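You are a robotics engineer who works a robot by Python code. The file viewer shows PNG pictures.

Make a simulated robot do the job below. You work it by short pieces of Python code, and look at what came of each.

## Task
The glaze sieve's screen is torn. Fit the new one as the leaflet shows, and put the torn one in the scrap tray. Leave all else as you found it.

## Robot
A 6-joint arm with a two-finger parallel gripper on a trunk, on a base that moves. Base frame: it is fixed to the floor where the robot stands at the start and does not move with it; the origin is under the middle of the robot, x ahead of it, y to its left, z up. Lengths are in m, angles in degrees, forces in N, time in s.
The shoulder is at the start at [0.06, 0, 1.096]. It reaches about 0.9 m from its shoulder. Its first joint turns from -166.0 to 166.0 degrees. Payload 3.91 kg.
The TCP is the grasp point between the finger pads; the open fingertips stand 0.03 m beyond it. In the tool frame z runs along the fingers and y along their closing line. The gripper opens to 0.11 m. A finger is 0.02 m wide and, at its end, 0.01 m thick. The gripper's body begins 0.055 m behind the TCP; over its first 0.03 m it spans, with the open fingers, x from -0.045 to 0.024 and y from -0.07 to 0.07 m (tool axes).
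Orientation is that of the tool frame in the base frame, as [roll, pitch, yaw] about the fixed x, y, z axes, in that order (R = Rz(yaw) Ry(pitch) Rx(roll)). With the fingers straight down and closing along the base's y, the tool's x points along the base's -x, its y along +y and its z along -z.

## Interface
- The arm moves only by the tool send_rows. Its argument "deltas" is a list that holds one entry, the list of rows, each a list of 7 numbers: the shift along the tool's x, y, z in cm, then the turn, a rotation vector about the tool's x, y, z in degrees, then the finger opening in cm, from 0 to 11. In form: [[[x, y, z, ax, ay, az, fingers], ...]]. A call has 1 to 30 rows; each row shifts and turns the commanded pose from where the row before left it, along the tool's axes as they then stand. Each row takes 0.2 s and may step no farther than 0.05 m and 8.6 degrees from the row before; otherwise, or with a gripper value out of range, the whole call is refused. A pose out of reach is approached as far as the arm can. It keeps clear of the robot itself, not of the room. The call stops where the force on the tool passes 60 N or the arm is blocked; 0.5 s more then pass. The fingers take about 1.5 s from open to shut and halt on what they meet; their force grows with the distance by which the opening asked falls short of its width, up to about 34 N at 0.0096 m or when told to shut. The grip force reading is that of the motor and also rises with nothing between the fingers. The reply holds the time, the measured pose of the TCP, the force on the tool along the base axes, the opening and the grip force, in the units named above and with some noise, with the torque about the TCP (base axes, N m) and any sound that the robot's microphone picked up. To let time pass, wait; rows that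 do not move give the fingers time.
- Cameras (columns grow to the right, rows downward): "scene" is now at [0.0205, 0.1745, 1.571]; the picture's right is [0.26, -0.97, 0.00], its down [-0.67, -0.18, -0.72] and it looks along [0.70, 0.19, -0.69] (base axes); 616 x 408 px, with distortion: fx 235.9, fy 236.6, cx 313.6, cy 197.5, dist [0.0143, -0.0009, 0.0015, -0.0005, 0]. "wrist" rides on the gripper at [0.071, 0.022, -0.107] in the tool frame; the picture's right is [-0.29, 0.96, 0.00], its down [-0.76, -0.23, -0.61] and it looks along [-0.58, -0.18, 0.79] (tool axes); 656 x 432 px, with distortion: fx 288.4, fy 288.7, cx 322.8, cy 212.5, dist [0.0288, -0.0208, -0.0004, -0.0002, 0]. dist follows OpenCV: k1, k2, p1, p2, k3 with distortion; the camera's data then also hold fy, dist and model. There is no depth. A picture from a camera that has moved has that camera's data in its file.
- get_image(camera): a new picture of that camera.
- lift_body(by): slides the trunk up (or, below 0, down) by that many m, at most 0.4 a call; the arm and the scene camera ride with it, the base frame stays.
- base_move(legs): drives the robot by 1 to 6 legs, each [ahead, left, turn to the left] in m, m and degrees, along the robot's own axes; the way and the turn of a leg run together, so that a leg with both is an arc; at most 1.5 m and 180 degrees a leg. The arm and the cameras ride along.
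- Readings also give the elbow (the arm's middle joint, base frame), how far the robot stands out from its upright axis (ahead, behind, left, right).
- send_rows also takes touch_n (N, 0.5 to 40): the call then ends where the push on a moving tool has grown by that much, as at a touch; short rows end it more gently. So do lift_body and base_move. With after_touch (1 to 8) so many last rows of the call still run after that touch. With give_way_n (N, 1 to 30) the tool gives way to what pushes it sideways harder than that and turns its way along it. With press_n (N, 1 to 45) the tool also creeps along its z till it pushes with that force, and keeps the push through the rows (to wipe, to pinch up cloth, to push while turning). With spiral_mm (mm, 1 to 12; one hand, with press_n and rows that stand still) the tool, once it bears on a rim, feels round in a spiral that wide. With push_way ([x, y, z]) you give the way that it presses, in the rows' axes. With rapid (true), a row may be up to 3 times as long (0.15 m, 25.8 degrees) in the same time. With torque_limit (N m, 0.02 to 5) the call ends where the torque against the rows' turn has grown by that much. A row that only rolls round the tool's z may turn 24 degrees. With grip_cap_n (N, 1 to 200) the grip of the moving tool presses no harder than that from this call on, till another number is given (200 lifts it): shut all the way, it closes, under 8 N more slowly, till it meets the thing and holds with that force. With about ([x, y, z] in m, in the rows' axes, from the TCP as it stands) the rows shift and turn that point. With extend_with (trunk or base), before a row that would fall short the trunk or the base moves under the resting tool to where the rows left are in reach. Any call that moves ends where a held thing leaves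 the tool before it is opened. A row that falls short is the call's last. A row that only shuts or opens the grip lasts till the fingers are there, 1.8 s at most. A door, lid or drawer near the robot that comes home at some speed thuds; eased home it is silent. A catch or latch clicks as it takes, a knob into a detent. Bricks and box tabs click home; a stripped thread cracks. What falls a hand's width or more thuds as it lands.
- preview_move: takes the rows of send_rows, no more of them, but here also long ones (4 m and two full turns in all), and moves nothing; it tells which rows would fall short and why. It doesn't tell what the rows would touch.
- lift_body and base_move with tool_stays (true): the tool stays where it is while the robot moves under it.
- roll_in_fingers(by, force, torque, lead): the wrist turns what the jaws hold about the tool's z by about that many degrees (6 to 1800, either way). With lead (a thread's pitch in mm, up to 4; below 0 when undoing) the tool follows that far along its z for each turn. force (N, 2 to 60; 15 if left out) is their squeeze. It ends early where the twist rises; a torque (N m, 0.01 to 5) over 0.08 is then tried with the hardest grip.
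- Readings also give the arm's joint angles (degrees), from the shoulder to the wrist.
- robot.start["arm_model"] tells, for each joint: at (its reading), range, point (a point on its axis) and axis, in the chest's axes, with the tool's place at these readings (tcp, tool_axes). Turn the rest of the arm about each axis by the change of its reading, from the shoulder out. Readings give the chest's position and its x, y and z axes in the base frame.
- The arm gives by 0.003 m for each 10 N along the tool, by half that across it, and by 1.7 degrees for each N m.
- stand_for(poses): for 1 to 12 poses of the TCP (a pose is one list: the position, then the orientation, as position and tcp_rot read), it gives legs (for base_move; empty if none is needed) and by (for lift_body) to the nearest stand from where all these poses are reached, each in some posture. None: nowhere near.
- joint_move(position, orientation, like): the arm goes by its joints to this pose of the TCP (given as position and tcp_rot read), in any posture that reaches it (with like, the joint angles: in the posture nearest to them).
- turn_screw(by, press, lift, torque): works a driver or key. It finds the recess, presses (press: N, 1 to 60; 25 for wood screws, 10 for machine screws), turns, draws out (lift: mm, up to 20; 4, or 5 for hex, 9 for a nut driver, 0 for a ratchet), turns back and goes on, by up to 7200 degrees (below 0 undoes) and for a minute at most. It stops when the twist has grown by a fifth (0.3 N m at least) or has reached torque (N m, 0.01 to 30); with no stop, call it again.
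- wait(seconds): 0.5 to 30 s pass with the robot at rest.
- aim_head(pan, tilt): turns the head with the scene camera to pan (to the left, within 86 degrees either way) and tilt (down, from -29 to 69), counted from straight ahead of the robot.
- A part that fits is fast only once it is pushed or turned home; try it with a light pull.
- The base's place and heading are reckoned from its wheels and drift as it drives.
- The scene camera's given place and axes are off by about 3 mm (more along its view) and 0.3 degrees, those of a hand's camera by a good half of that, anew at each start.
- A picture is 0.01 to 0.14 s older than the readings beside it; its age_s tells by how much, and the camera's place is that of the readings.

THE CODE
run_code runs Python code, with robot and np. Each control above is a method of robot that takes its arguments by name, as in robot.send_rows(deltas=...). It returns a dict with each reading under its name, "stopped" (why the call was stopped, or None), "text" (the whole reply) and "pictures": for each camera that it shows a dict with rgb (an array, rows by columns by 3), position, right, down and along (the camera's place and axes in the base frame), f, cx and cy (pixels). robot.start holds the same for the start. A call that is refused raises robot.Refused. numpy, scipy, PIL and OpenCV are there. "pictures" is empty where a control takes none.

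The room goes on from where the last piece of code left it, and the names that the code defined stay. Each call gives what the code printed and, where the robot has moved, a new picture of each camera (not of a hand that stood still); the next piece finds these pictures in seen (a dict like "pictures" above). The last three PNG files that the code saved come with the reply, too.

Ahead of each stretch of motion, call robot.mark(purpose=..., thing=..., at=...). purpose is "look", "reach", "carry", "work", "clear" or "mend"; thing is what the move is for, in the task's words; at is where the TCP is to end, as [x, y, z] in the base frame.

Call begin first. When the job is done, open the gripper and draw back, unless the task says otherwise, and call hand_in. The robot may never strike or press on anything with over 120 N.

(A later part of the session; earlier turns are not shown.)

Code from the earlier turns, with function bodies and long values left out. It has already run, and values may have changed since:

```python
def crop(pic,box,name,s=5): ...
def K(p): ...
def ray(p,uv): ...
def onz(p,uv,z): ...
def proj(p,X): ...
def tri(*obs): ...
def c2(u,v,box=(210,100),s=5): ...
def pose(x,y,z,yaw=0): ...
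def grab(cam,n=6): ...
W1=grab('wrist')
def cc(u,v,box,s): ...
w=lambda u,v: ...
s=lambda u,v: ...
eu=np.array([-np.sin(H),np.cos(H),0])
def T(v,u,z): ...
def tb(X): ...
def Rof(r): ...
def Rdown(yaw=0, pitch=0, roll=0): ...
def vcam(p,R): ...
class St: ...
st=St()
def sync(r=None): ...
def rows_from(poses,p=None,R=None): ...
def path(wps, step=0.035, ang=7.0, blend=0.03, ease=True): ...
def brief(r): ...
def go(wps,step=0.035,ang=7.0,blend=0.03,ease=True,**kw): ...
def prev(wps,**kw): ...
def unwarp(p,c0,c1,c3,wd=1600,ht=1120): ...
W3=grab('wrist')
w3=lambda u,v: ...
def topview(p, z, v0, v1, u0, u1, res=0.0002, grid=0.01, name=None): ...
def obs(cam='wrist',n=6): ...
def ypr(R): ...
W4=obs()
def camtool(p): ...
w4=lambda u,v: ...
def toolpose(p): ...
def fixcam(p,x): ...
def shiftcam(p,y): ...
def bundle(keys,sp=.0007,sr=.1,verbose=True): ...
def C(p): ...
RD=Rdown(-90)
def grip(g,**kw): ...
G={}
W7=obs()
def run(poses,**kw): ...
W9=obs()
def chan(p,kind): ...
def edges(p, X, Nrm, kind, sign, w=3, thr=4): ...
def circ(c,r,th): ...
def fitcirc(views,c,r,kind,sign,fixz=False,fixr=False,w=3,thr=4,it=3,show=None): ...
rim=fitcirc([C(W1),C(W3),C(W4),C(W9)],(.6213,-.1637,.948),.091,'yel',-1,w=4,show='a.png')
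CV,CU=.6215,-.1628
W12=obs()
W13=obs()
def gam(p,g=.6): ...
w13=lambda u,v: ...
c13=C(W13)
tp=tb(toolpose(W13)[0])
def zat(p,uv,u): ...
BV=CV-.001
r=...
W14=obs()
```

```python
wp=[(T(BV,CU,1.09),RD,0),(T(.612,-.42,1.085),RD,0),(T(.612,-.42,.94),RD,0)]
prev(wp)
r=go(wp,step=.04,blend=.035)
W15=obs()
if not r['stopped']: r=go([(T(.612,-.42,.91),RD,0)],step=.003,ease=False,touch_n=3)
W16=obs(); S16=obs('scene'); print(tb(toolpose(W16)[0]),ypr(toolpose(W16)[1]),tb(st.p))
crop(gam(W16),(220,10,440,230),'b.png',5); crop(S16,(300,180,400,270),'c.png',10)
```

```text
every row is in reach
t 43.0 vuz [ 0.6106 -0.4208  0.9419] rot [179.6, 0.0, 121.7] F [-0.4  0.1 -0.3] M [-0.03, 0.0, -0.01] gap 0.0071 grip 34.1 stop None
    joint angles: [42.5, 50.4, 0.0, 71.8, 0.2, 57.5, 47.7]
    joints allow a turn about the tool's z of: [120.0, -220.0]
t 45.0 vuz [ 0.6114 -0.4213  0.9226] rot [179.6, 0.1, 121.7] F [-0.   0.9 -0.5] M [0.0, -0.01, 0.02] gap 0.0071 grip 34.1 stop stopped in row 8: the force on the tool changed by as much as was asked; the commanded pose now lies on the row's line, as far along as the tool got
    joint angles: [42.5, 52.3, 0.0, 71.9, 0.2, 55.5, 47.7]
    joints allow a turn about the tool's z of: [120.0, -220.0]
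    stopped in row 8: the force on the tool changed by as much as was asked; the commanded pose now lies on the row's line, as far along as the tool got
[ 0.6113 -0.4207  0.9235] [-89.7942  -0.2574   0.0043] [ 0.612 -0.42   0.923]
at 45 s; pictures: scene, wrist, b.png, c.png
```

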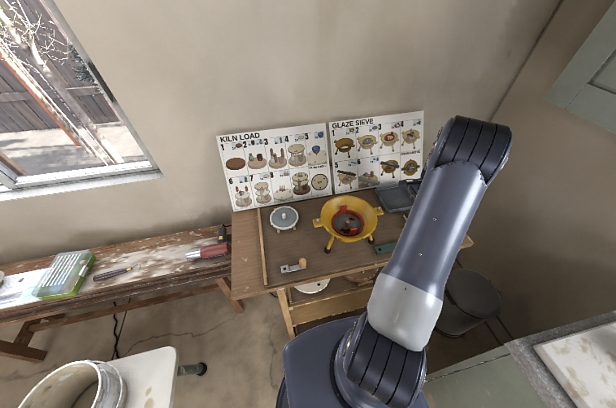

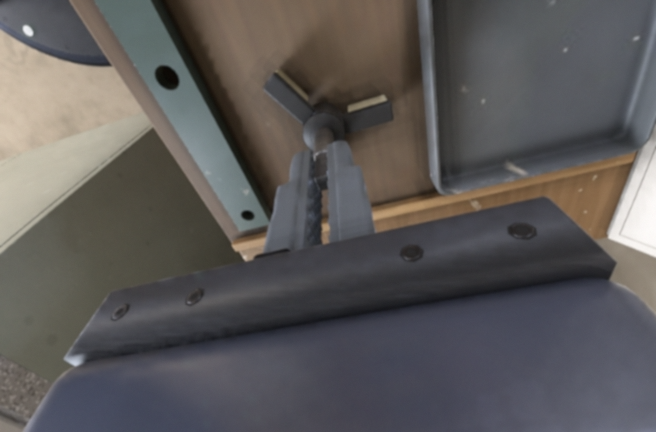

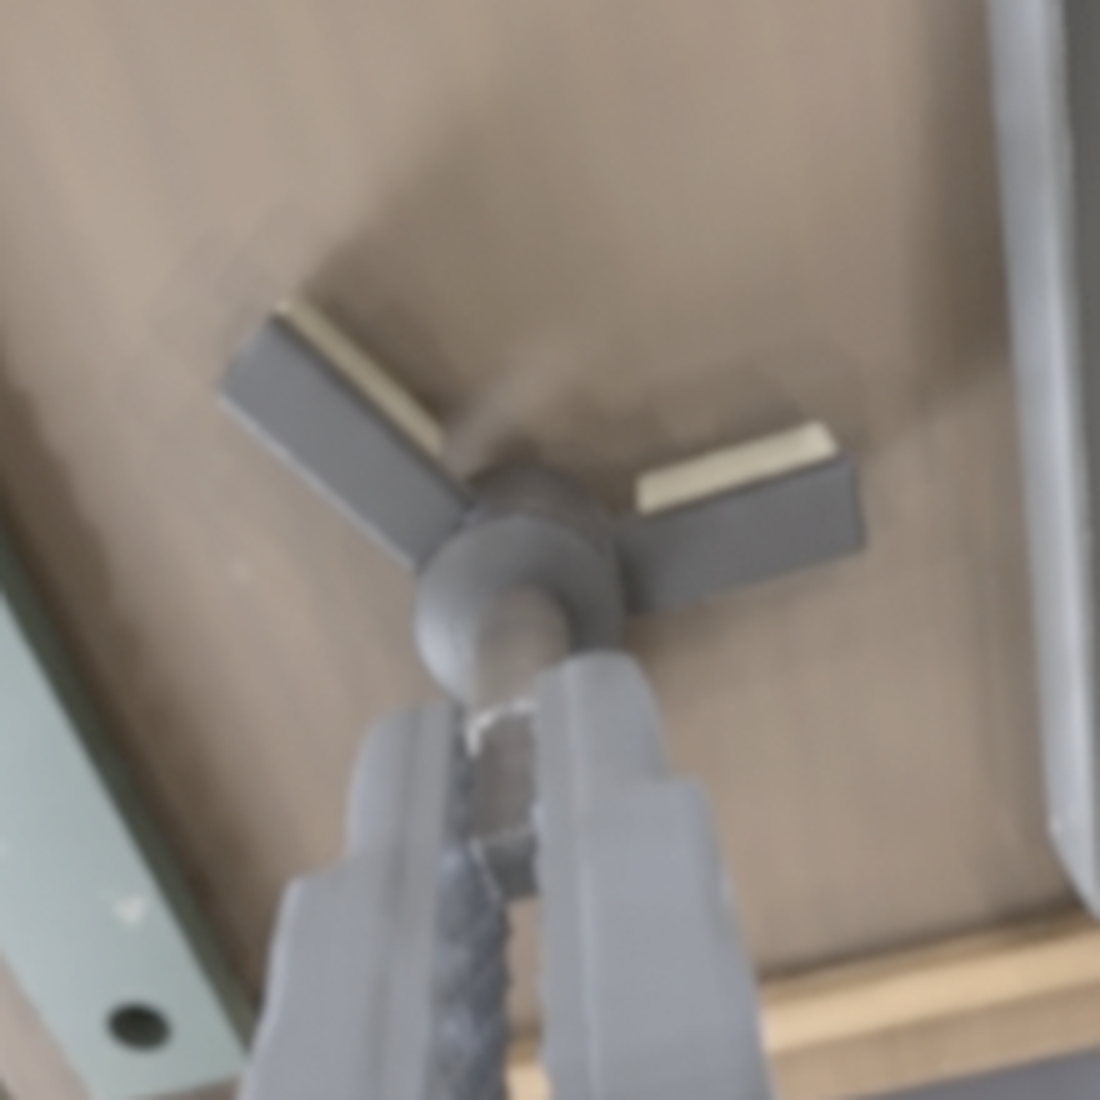

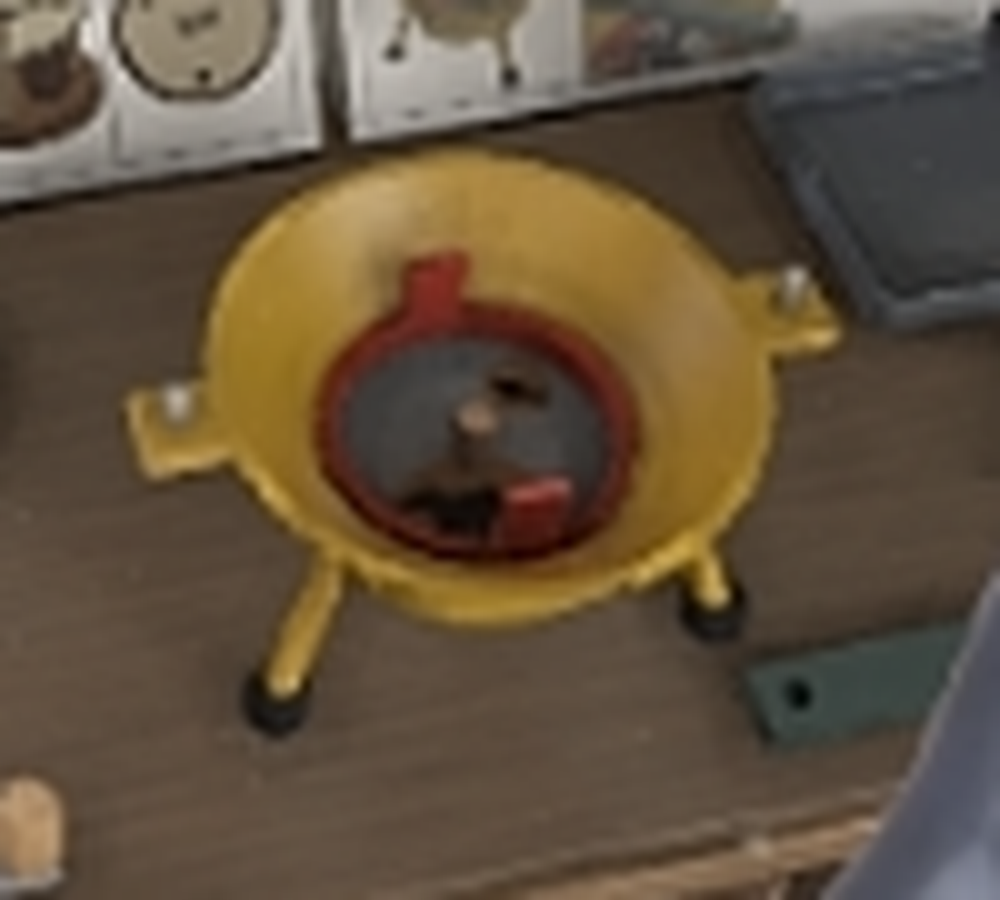

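```python
G['brush_put']=(st.p.copy(),W16)
robot.mark(purpose="clear",thing="brush",at=list(map(float,T(.612,-.42,.98))))
r=grip(2.0)
G['brush_rel']=obs()
TV=.5693
robot.mark(purpose="reach",thing="ring",at=list(map(float,T(TV,CU,.956))))
r=go([(T(.612,-.42,.97),RD,2.0),(T(.61,-.405,1.035),RD,2.0),(T(TV,CU,1.03),RD,1.4),(T(TV,CU,.98),RD,1.4)],step=.04,blend=.035)
W17=obs(); print(tb(toolpose(W17)[0]),ypr(toolpose(W17)[1]))
fitcirc([C(W17)],rim[:3],rim[3],'yel',-1,fixz=True)
crop(gam(G['brush_rel']),(220,10,440,230),'a.png',3);crop(gam(W17),(260,0,520,240),'b.png',6)
```

```text
t 45.7 vuz [ 0.6115 -0.4211  0.9224] rot [179.6, 0.0, 121.7] F [0.1 0.8 0.6] M [0.01, 0.01, 0.01] gap 0.0198 grip 0.0 stop None
    mean force: [0.4, 0.36, -0.17]
    joint angles: [42.5, 52.4, 0.0, 71.9, 0.2, 55.5, 47.7]
    joints allow a turn about the tool's z of: [120.0, -220.0]
t 49.2 vuz [ 0.5683 -0.164   0.9796] rot [179.8, 0.1, 121.6] F [ 0.3 -0.2 -0.4] M [0.0, 0.02, -0.01] gap 0.0142 grip 0.0 stop None
    joint angles: [16.1, 27.1, 0.0, 105.5, 0.0, 47.2, 74.3]
    joints allow a turn about the tool's z of: [90.0, -240.0]
[ 0.5687 -0.1632  0.9787] [-89.8415  -0.1456  -0.0659]
circle [ 0.6209 -0.1631  0.9453  0.0952] n 63 inl 60 med 0.18
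at 49 s; pictures: scene, wrist, a.png, b.png
```

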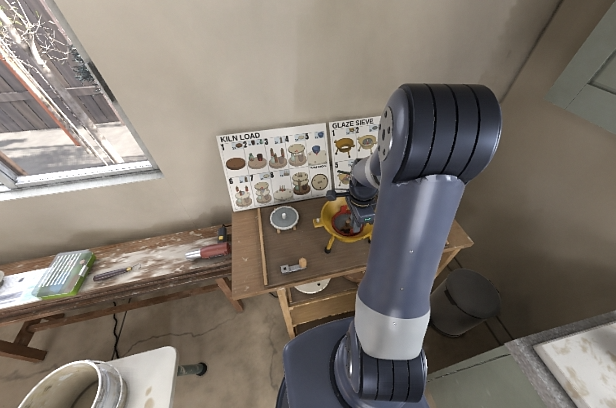

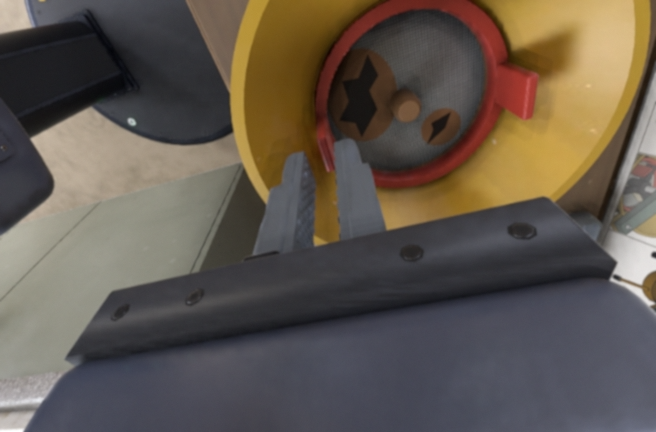

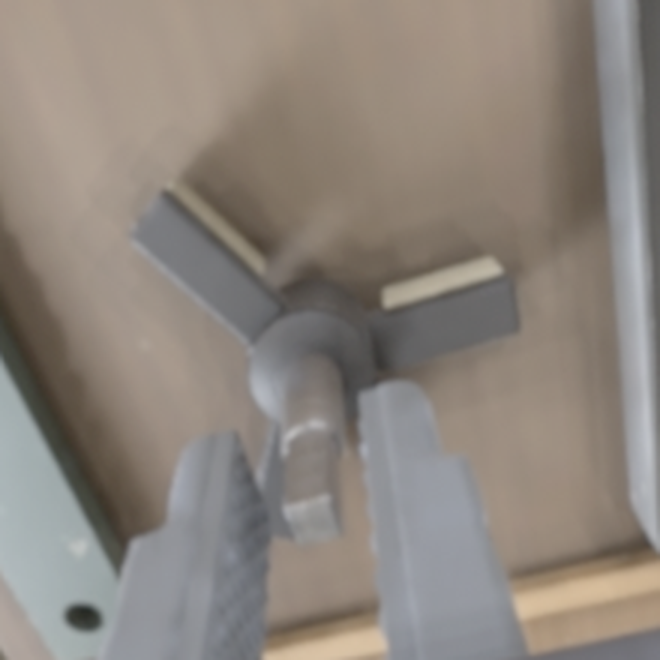

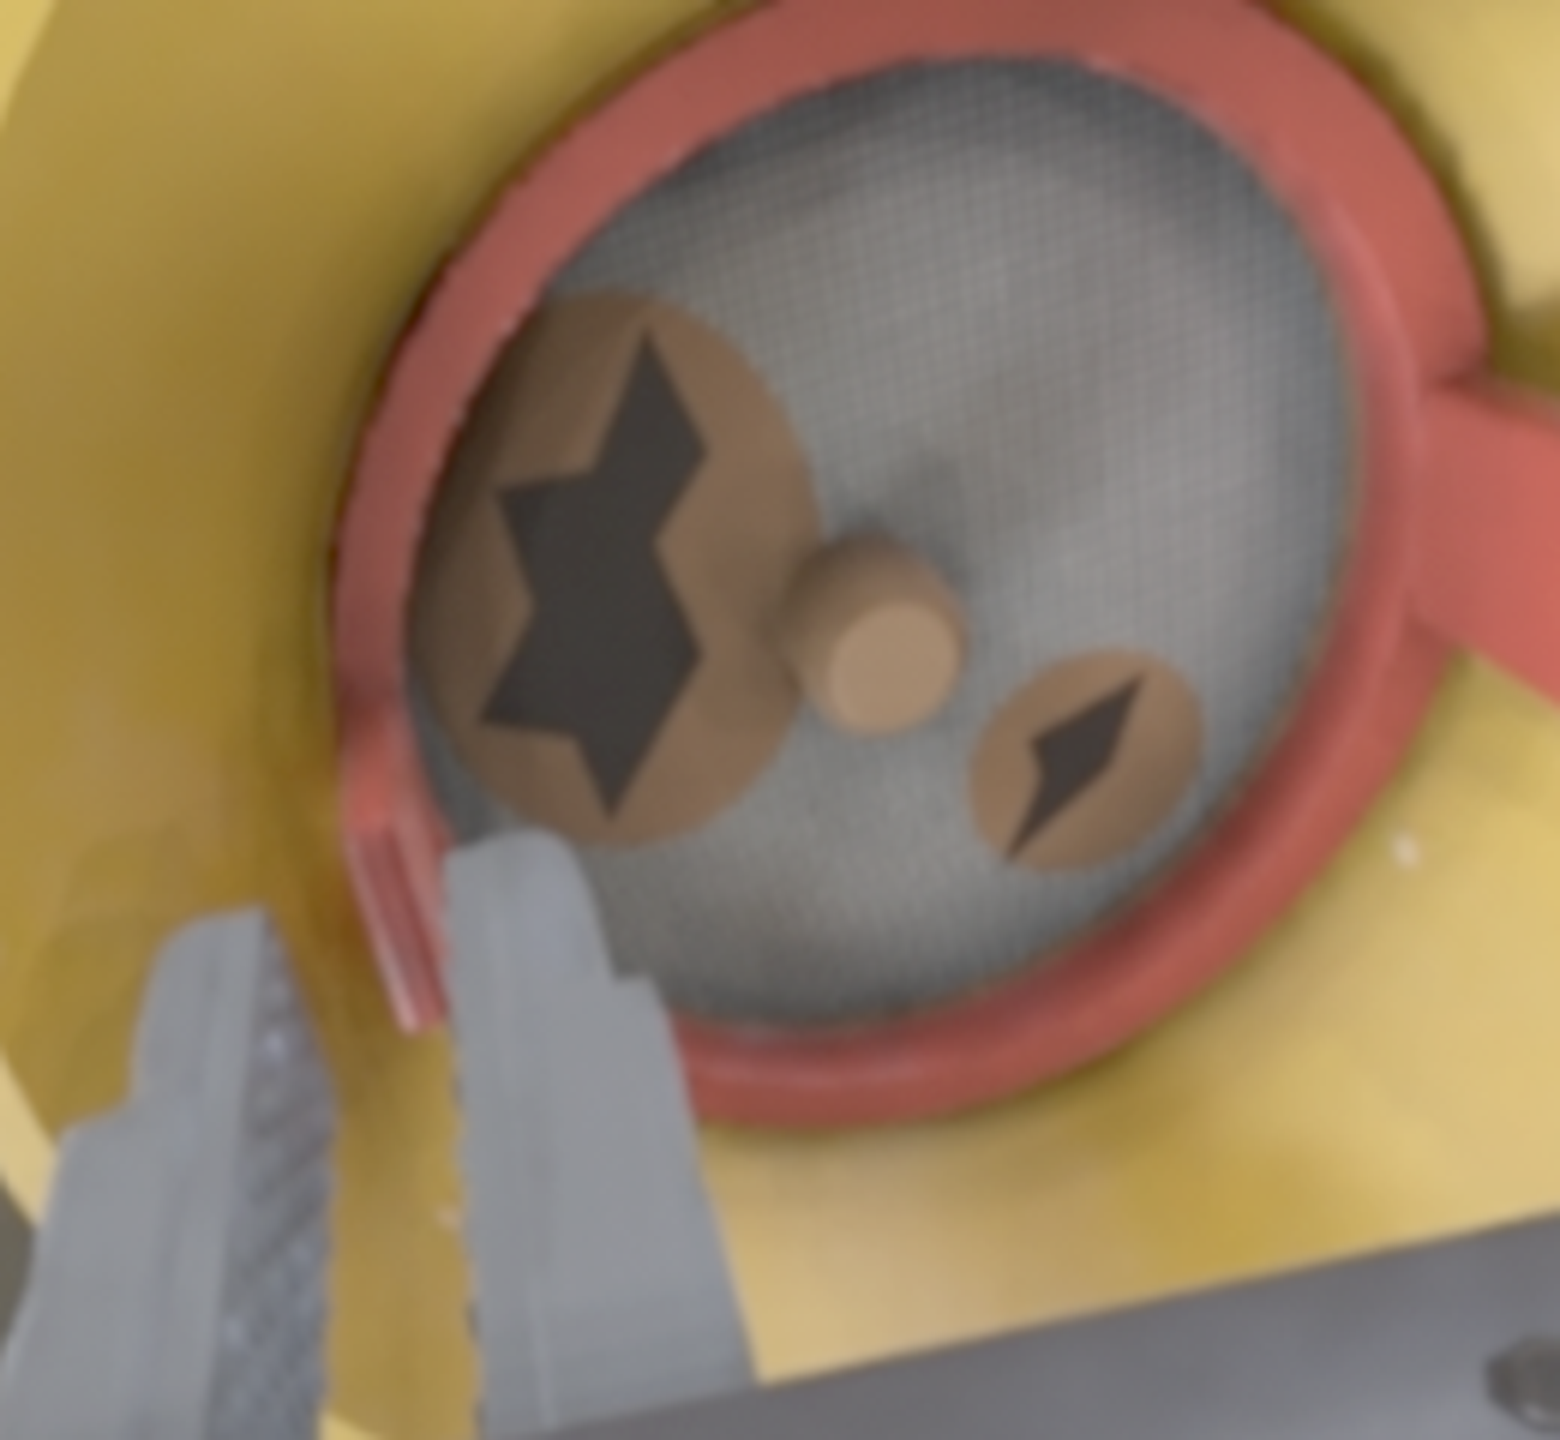

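```python
c17=C(W17); w17=lambda u,v:cc(u,v,(260,0),6); tp=tb(toolpose(W17)[0])
for uv in [(348,835),(388,825),(408,1033),(445,1022)]: print(tb(onz(c17,w17(*uv),.939))-[tp[0],tp[1],0])
print('pin top',zat(c17,w17(893,668),-.1631), 'tear',tri((c17,w17(611,820)),(c13,w13(526,915))),)
print('tear pts',[tb(tri((c17,w17(*a)),(c13,w13(*b)))[0]) for a,b in [((611,820),(526,915)),((478,720),(390,822)),((1146,675),(1006,790)),((1031,742),(915,850))]])
print('tabN',tb(tri((c17,w17(397,928)),(c13,w13(235,1010)),(C(W1),w(617,197)[1]))[0]))
print(fitcirc([c17,c13,C(W14),C(G['brush'])],(.621,-.1635,.908),.047,'red',1,w=3,thr=3))
a=topview(gam(c17),.911,.60,.645,-.185,-.14,res=.00006,grid=.005,name='b.png')
```

```text
[-0.0007  0.0096  0.939 ]
[0.003  0.0095 0.939 ]
[-0.0011 -0.011   0.939 ]
[ 0.0026 -0.0109  0.939 ]
pin top [ 0.6206 -0.1631  0.913 ] tear (array([0.5978, 0.1559, 0.8934]), [0.0003, 0.0003])
tear pts [array([ 0.5911, -0.1794,  0.8934]), array([ 0.5792, -0.1646,  0.8915]), array([ 0.6502, -0.1803,  0.8941]), array([ 0.6384, -0.1852,  0.8918])]
tabN [ 0.5698 -0.1635  0.9404]
circle [ 0.6209 -0.1648  0.8987  0.0485] n 618 inl 259 med 0.9
[ 0.6209 -0.1648  0.8987  0.0485]
at 49 s; pictures: b.png
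```

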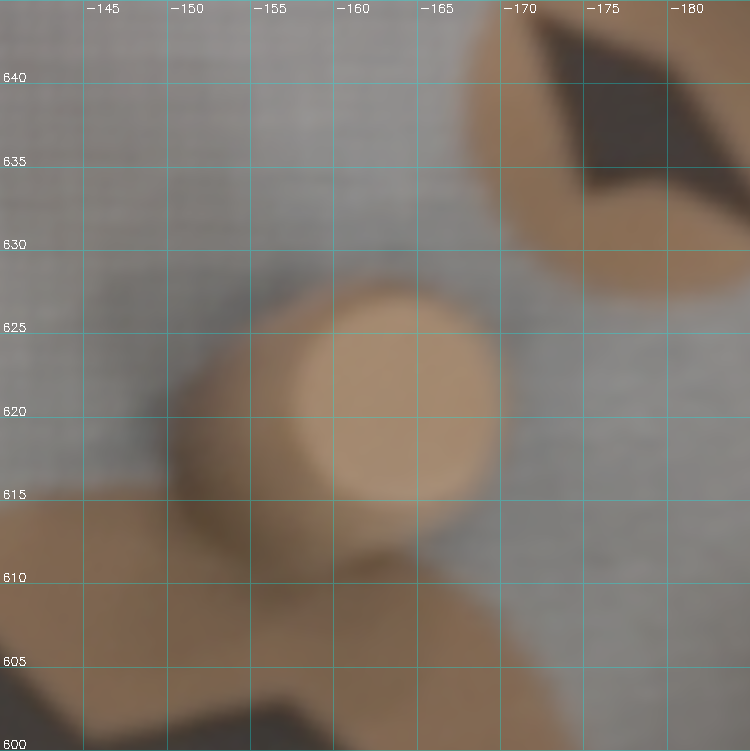

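```python
TV=.5701
r=go([(T(TV,CU,.957),RD,1.4)],step=.006,ease=False,touch_n=4)
if not r['stopped']:
    r=grip(0)
    G['ring']=obs(); G['ring_cmd']=st.p.copy(); print(tb(toolpose(G['ring'])[0]),ypr(toolpose(G['ring'])[1]))
    robot.mark(purpose="carry",thing="ring",at=list(map(float,T(.57,.065,.89))))
    if 0.002<r['finger_gap']<0.008:
        r=go([(T(TV,CU,.982),RD,0)],step=.005,ease=False,touch_n=10)
W18=obs(); print(tb(toolpose(W18)[0]),ypr(toolpose(W18)[1]))
crop(gam(G['ring']),(280,0,580,240),'a.png',4);crop(gam(W18),(280,0,580,240),'b.png',4)
```

```text
t 50.6 vuz [ 0.5702 -0.1645  0.9546] rot [179.9, 0.1, 121.7] F [-0.4  0.3 -0.1] M [-0.01, -0.01, 0.02] gap 0.0142 grip 0.1 stop None
    joint angles: [16.1, 30.3, 0.0, 106.2, -0.1, 43.3, 74.3]
    joints allow a turn about the tool's z of: [90.0, -240.0]
t 51.1 vuz [ 0.5708 -0.1647  0.9567] rot [179.9, 0.1, 121.7] F [-0.7 -0.5 -0.3] M [-0.02, 0.02, -0.04] gap 0.0039 grip 34.0 stop None
    mean force: [0.09, -0.47, 0.15]
    joint angles: [16.0, 30.3, 0.0, 106.1, -0.1, 43.5, 74.4]
    joints allow a turn about the tool's z of: [90.0, -240.0]
[ 0.571  -0.1643  0.9561] [-89.8965  -0.0806  -0.1261]
t 52.5 vuz [ 0.5697 -0.1638  0.9821] rot [179.9, 0.1, 121.7] F [ 0.7  0.  -0.6] M [-0.02, 0.02, 0.01] gap 0.0036 grip 33.3 stop None
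    joint angles: [16.0, 26.9, 0.0, 105.2, -0.1, 47.8, 74.4]
    joints allow a turn about the tool's z of: [90.0, -240.0]
    heard: pop
[ 0.5692 -0.1637  0.9817] [-89.8754  -0.0146  -0.1957]
at 53 s; pictures: scene, wrist, a.png, b.png
```

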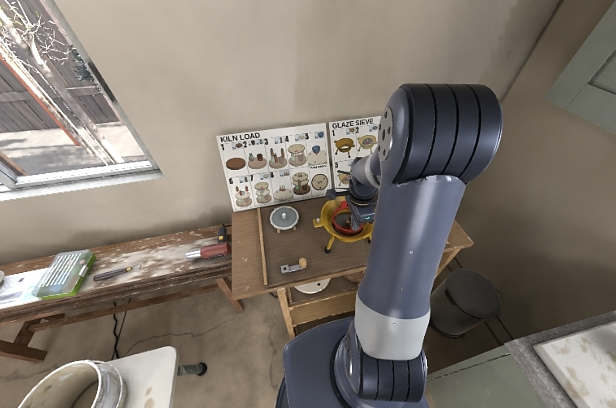

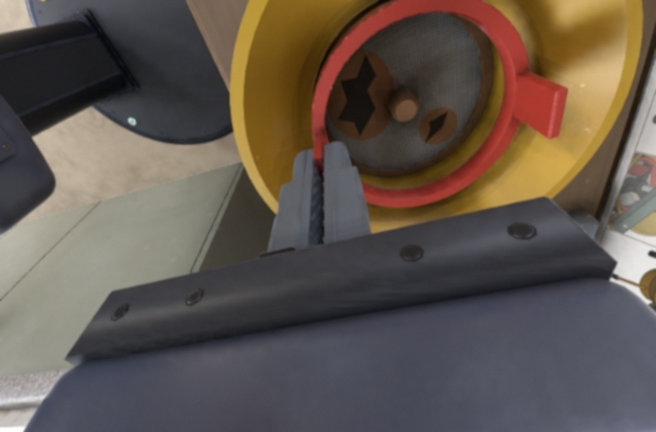

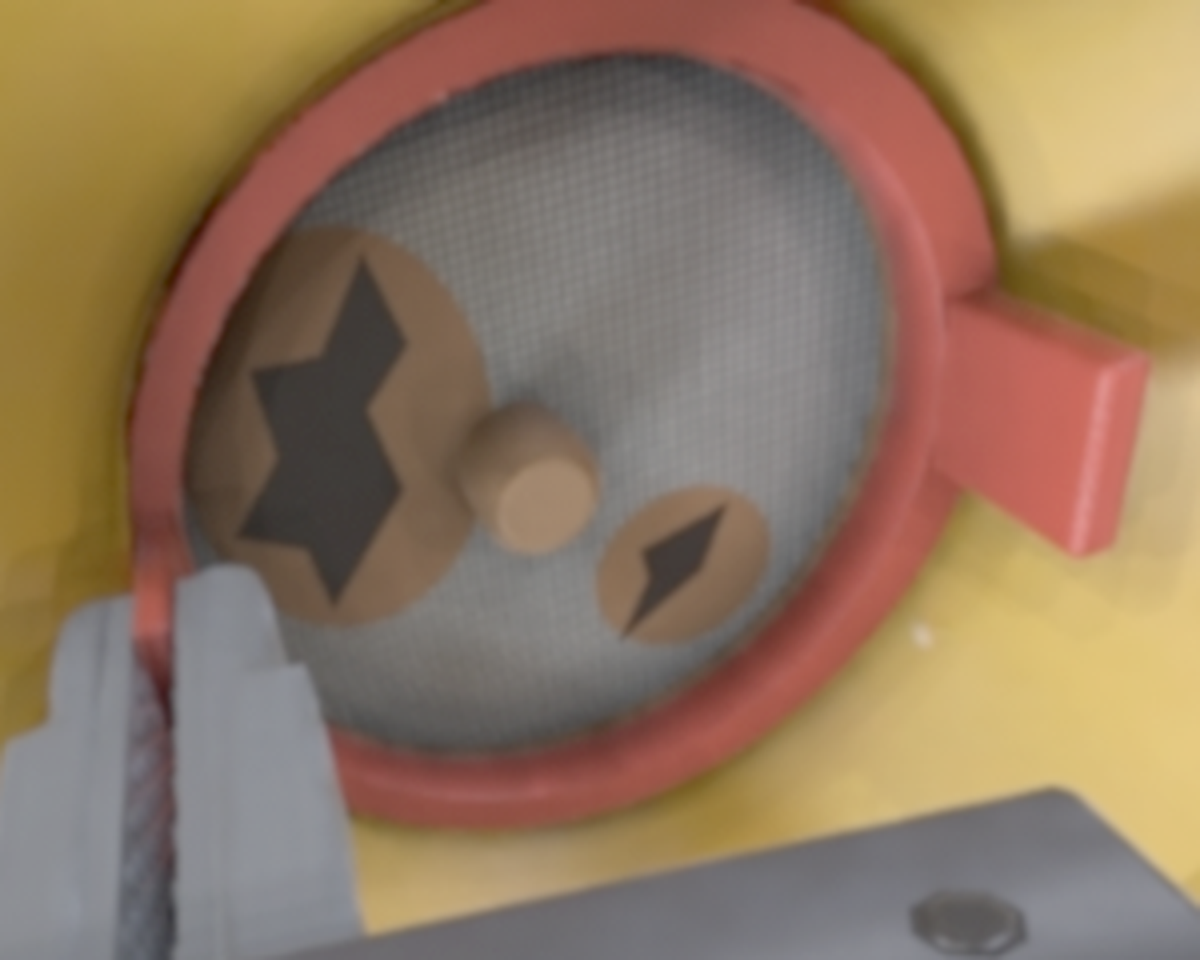

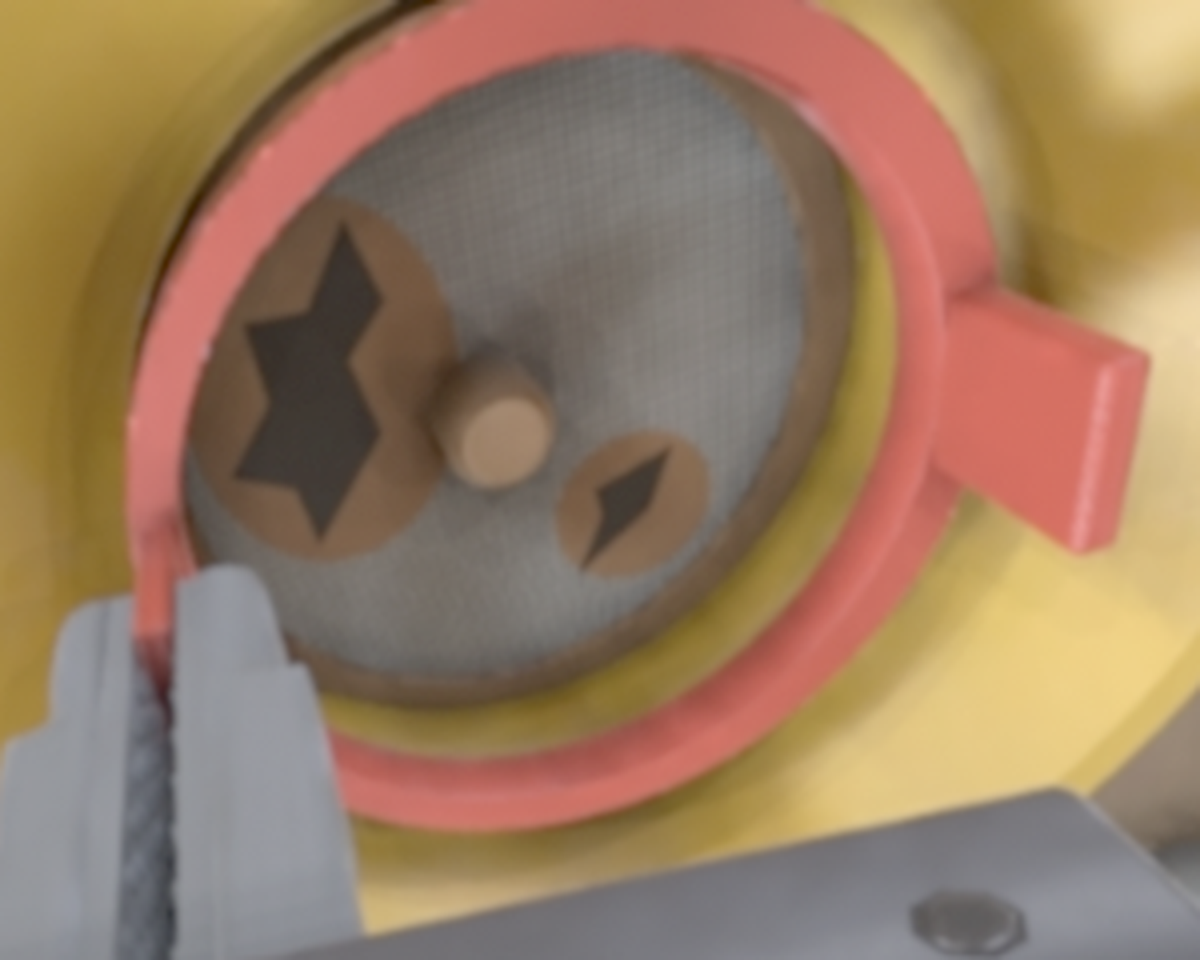

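```python
print(fitcirc([C(W18)],rim[:3],rim[3],'yel',-1,fixz=True),tb(toolpose(W18)[0]))
for uv,z in [((619,178),.838),((627,195),.83),((619,189),.83)]: print(tb(onz(C(W7),uv,z)))
a=topview(C(W1),.838,.66,.83,-.03,.16,res=.0002,grid=.01,name='a.png')
crop(W7,(556,130,656,230),'b.png',6)
a=topview(C(W16),.85,.66,.85,-.53,-.34,res=.0002,grid=.01,name='c.png')
```

```text
circle [ 0.6202 -0.1642  0.9453  0.0954] n 63 inl 63 med 0.19
[ 0.6202 -0.1642  0.9453  0.0954] [ 0.5692 -0.1637  0.9817]
[0.6782 0.0255 0.838 ]
[0.6938 0.0043 0.83  ]
[0.688  0.0102 0.83  ]
at 53 s; pictures: a.png, b.png, c.png
```

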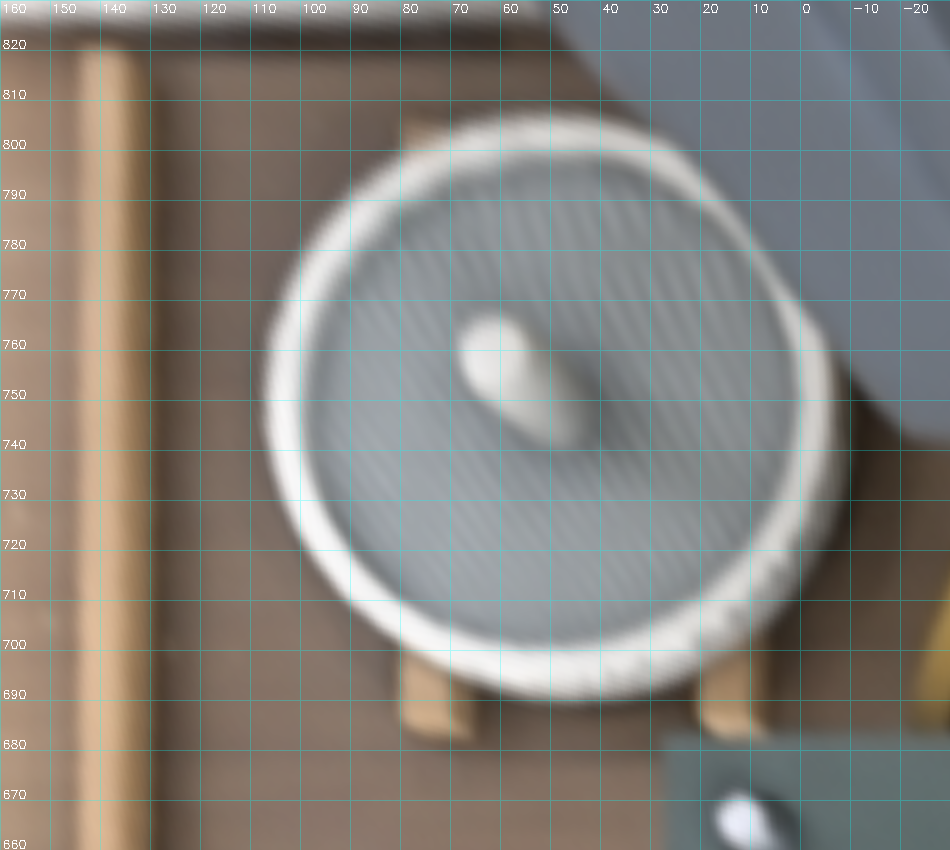

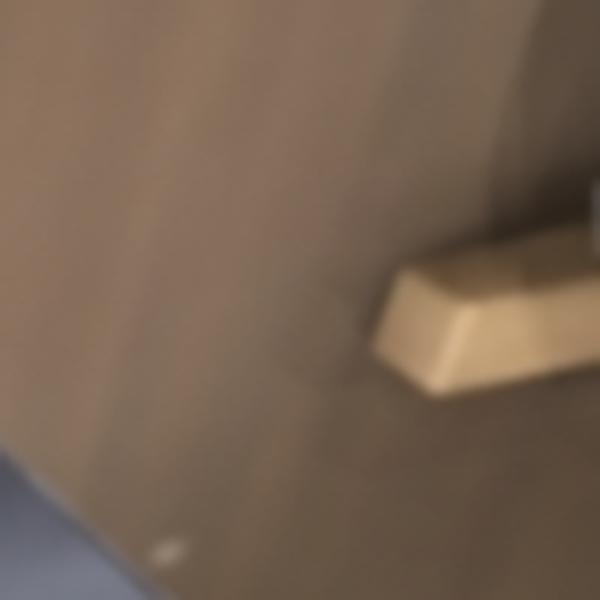

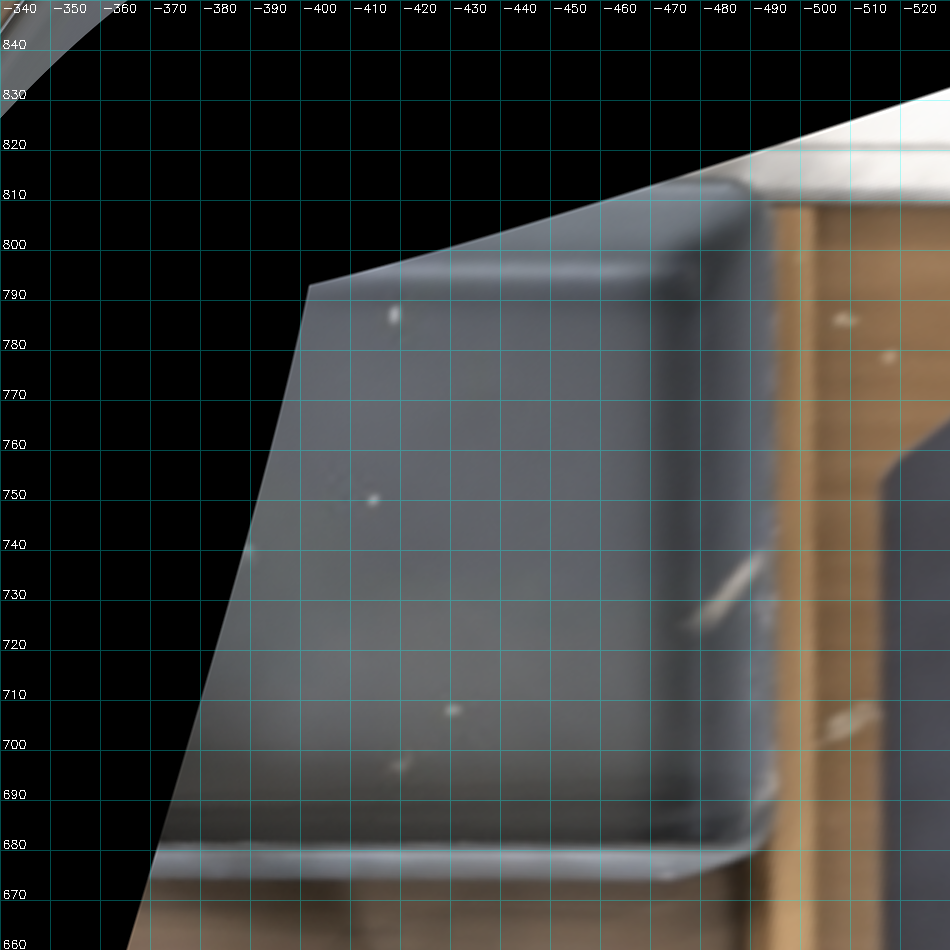

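```python
wp=[(T(TV,CU,1.055),RD,0),(T(.566,.06,1.05),RD,0),(T(.566,.06,.902),RD,0)]
prev(wp)
r=go(wp,step=.04,blend=.03)
W19=obs()
if not r['stopped']: r=go([(T(.566,.06,.878),RD,0)],step=.003,ease=False,touch_n=2.5)
W20=obs(); S20=obs('scene'); print(tb(toolpose(W20)[0]),ypr(toolpose(W20)[1]),tb(st.p))
crop(gam(W20),(280,0,580,240),'b.png',4)
```

```text
every row is in reach
t 55.5 vuz [0.5675 0.059  0.9019] rot [179.9, 0.1, 121.7] F [ 0.   0.4 -0.6] M [0.0, 0.05, -0.02] gap 0.0036 grip 33.7 stop None
    joint angles: [-18.9, 38.6, 0.0, 106.4, -0.2, 35.0, 109.4]
    joints allow a turn about the tool's z of: [60.0, -280.0]
t 57.2 vuz [0.5666 0.0576 0.8881] rot [179.9, 0.2, 121.7] F [0.1 0.8 0. ] M [0.02, 0.05, 0.0] gap 0.0036 grip 34.3 stop stopped in row 6: the force on the tool changed by as much as was asked; the commanded pose now lies on the row's line, as far along as the tool got
    joint angles: [-19.0, 40.5, 0.0, 106.6, -0.3, 32.8, 109.5]
    joints allow a turn about the tool's z of: [60.0, -280.0]
    stopped in row 6: the force on the tool changed by as much as was asked; the commanded pose now lies on the row's line, as far along as the tool got
[0.5667 0.0581 0.8887] [-89.8391  -0.0681  -0.151 ] [0.566  0.06   0.8884]
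at 57 s; pictures: scene, wrist, b.png
```

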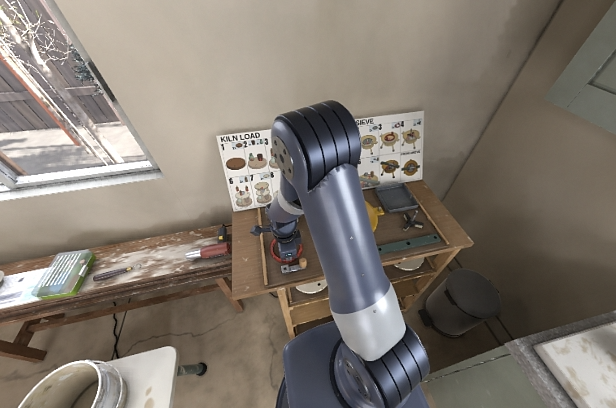

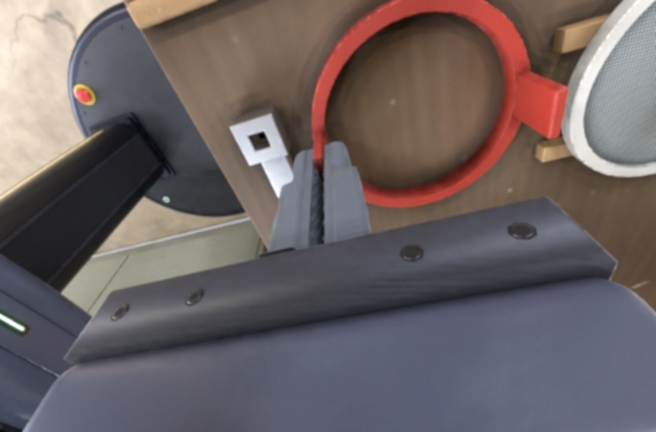

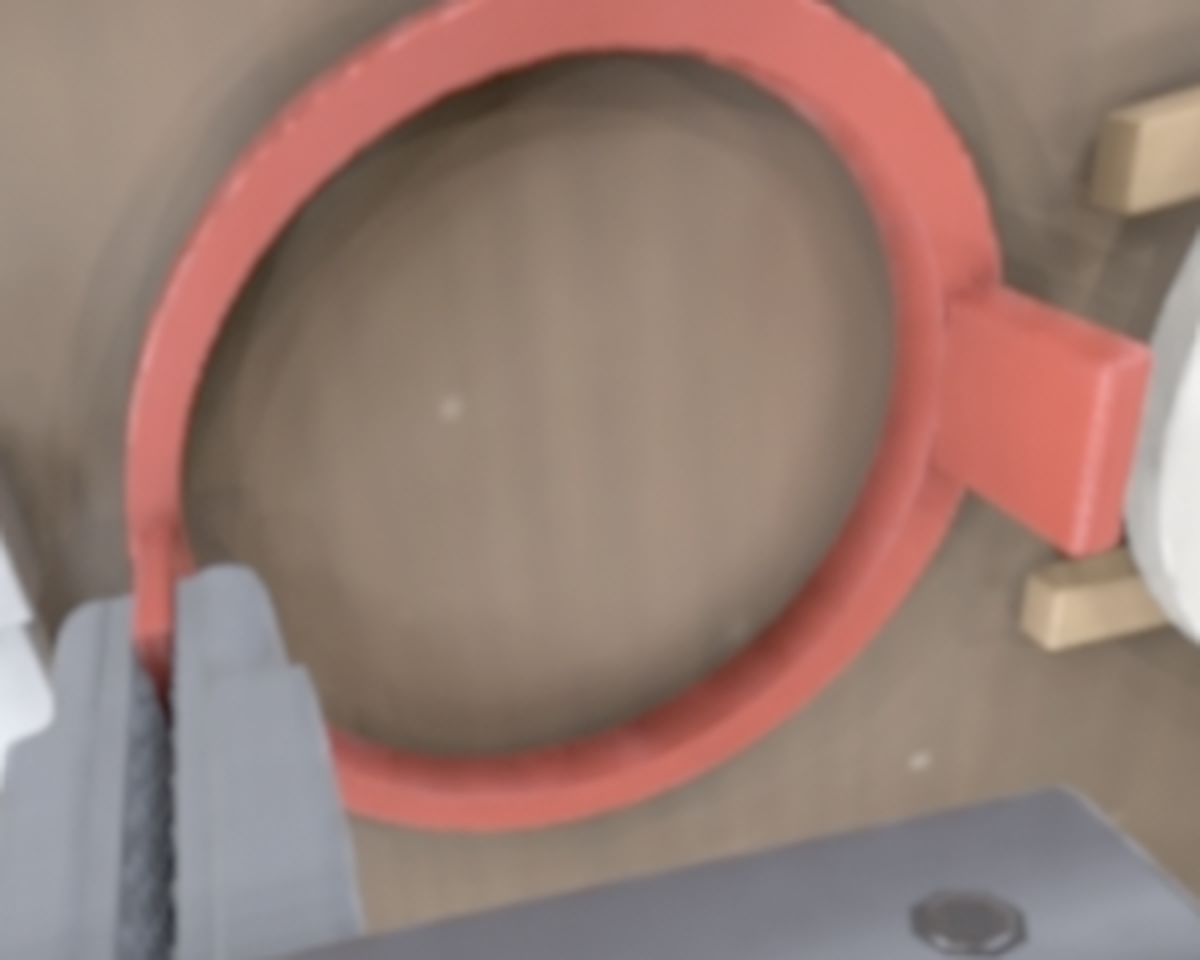

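```python
G['ring_put']=(st.p.copy(),W20)
robot.mark(purpose="clear",thing="ring",at=list(map(float,T(.566,.06,.94))))
r=grip(1.4)
G['ring_rel']=obs()
robot.mark(purpose="reach",thing="torn screen",at=list(map(float,T(CV,CU,.928))))
CV=.6210
r=go([(T(.566,.06,.94),RD,1.4),(T(.572,.045,1.03),RD,2.4),(T(CV,CU,1.03),RD,3.0),(T(CV,CU,.958),RD,3.0)],step=.04,blend=.04)
W21=obs(); print(tb(toolpose(W21)[0]),ypr(toolpose(W21)[1]))
fitcirc([C(W21)],rim[:3],rim[3],'yel',-1,fixz=True)
crop(gam(G['ring_rel']),(280,0,580,240),'a.png',2);crop(gam(W21),(200,0,460,240),'b.png',6)
a=topview(gam(C(W21)),.913,.60,.645,-.185,-.14,res=.00006,grid=.005,name='c.png')
```

```text
t 57.8 vuz [0.566  0.0576 0.8876] rot [180.0, 0.2, 121.7] F [0.3 0.7 0.3] M [0.02, 0.0, 0.01] gap 0.0141 grip 0.1 stop None
    mean force: [0.12, 0.13, 0.09]
    joint angles: [-19.0, 40.6, 0.0, 106.7, -0.3, 32.7, 109.6]
    joints allow a turn about the tool's z of: [60.0, -280.0]
t 60.7 vuz [ 0.6228 -0.1651  0.9592] rot [-179.9, 0.2, 121.7] F [ 0.2  0.2 -0.8] M [-0.01, -0.02, 0.0] gap 0.0298 grip 0.0 stop None
    joint angles: [14.1, 35.7, 0.0, 95.8, -0.3, 48.6, 76.4]
    joints allow a turn about the tool's z of: [90.0, -250.0]
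[ 0.6239 -0.1632  0.9593] [-89.8484   0.1372  -0.1285]
circle [ 0.6213 -0.1624  0.9453  0.0955] n 73 inl 72 med 0.13
at 61 s; pictures: scene, wrist, a.png, b.png, c.png
```

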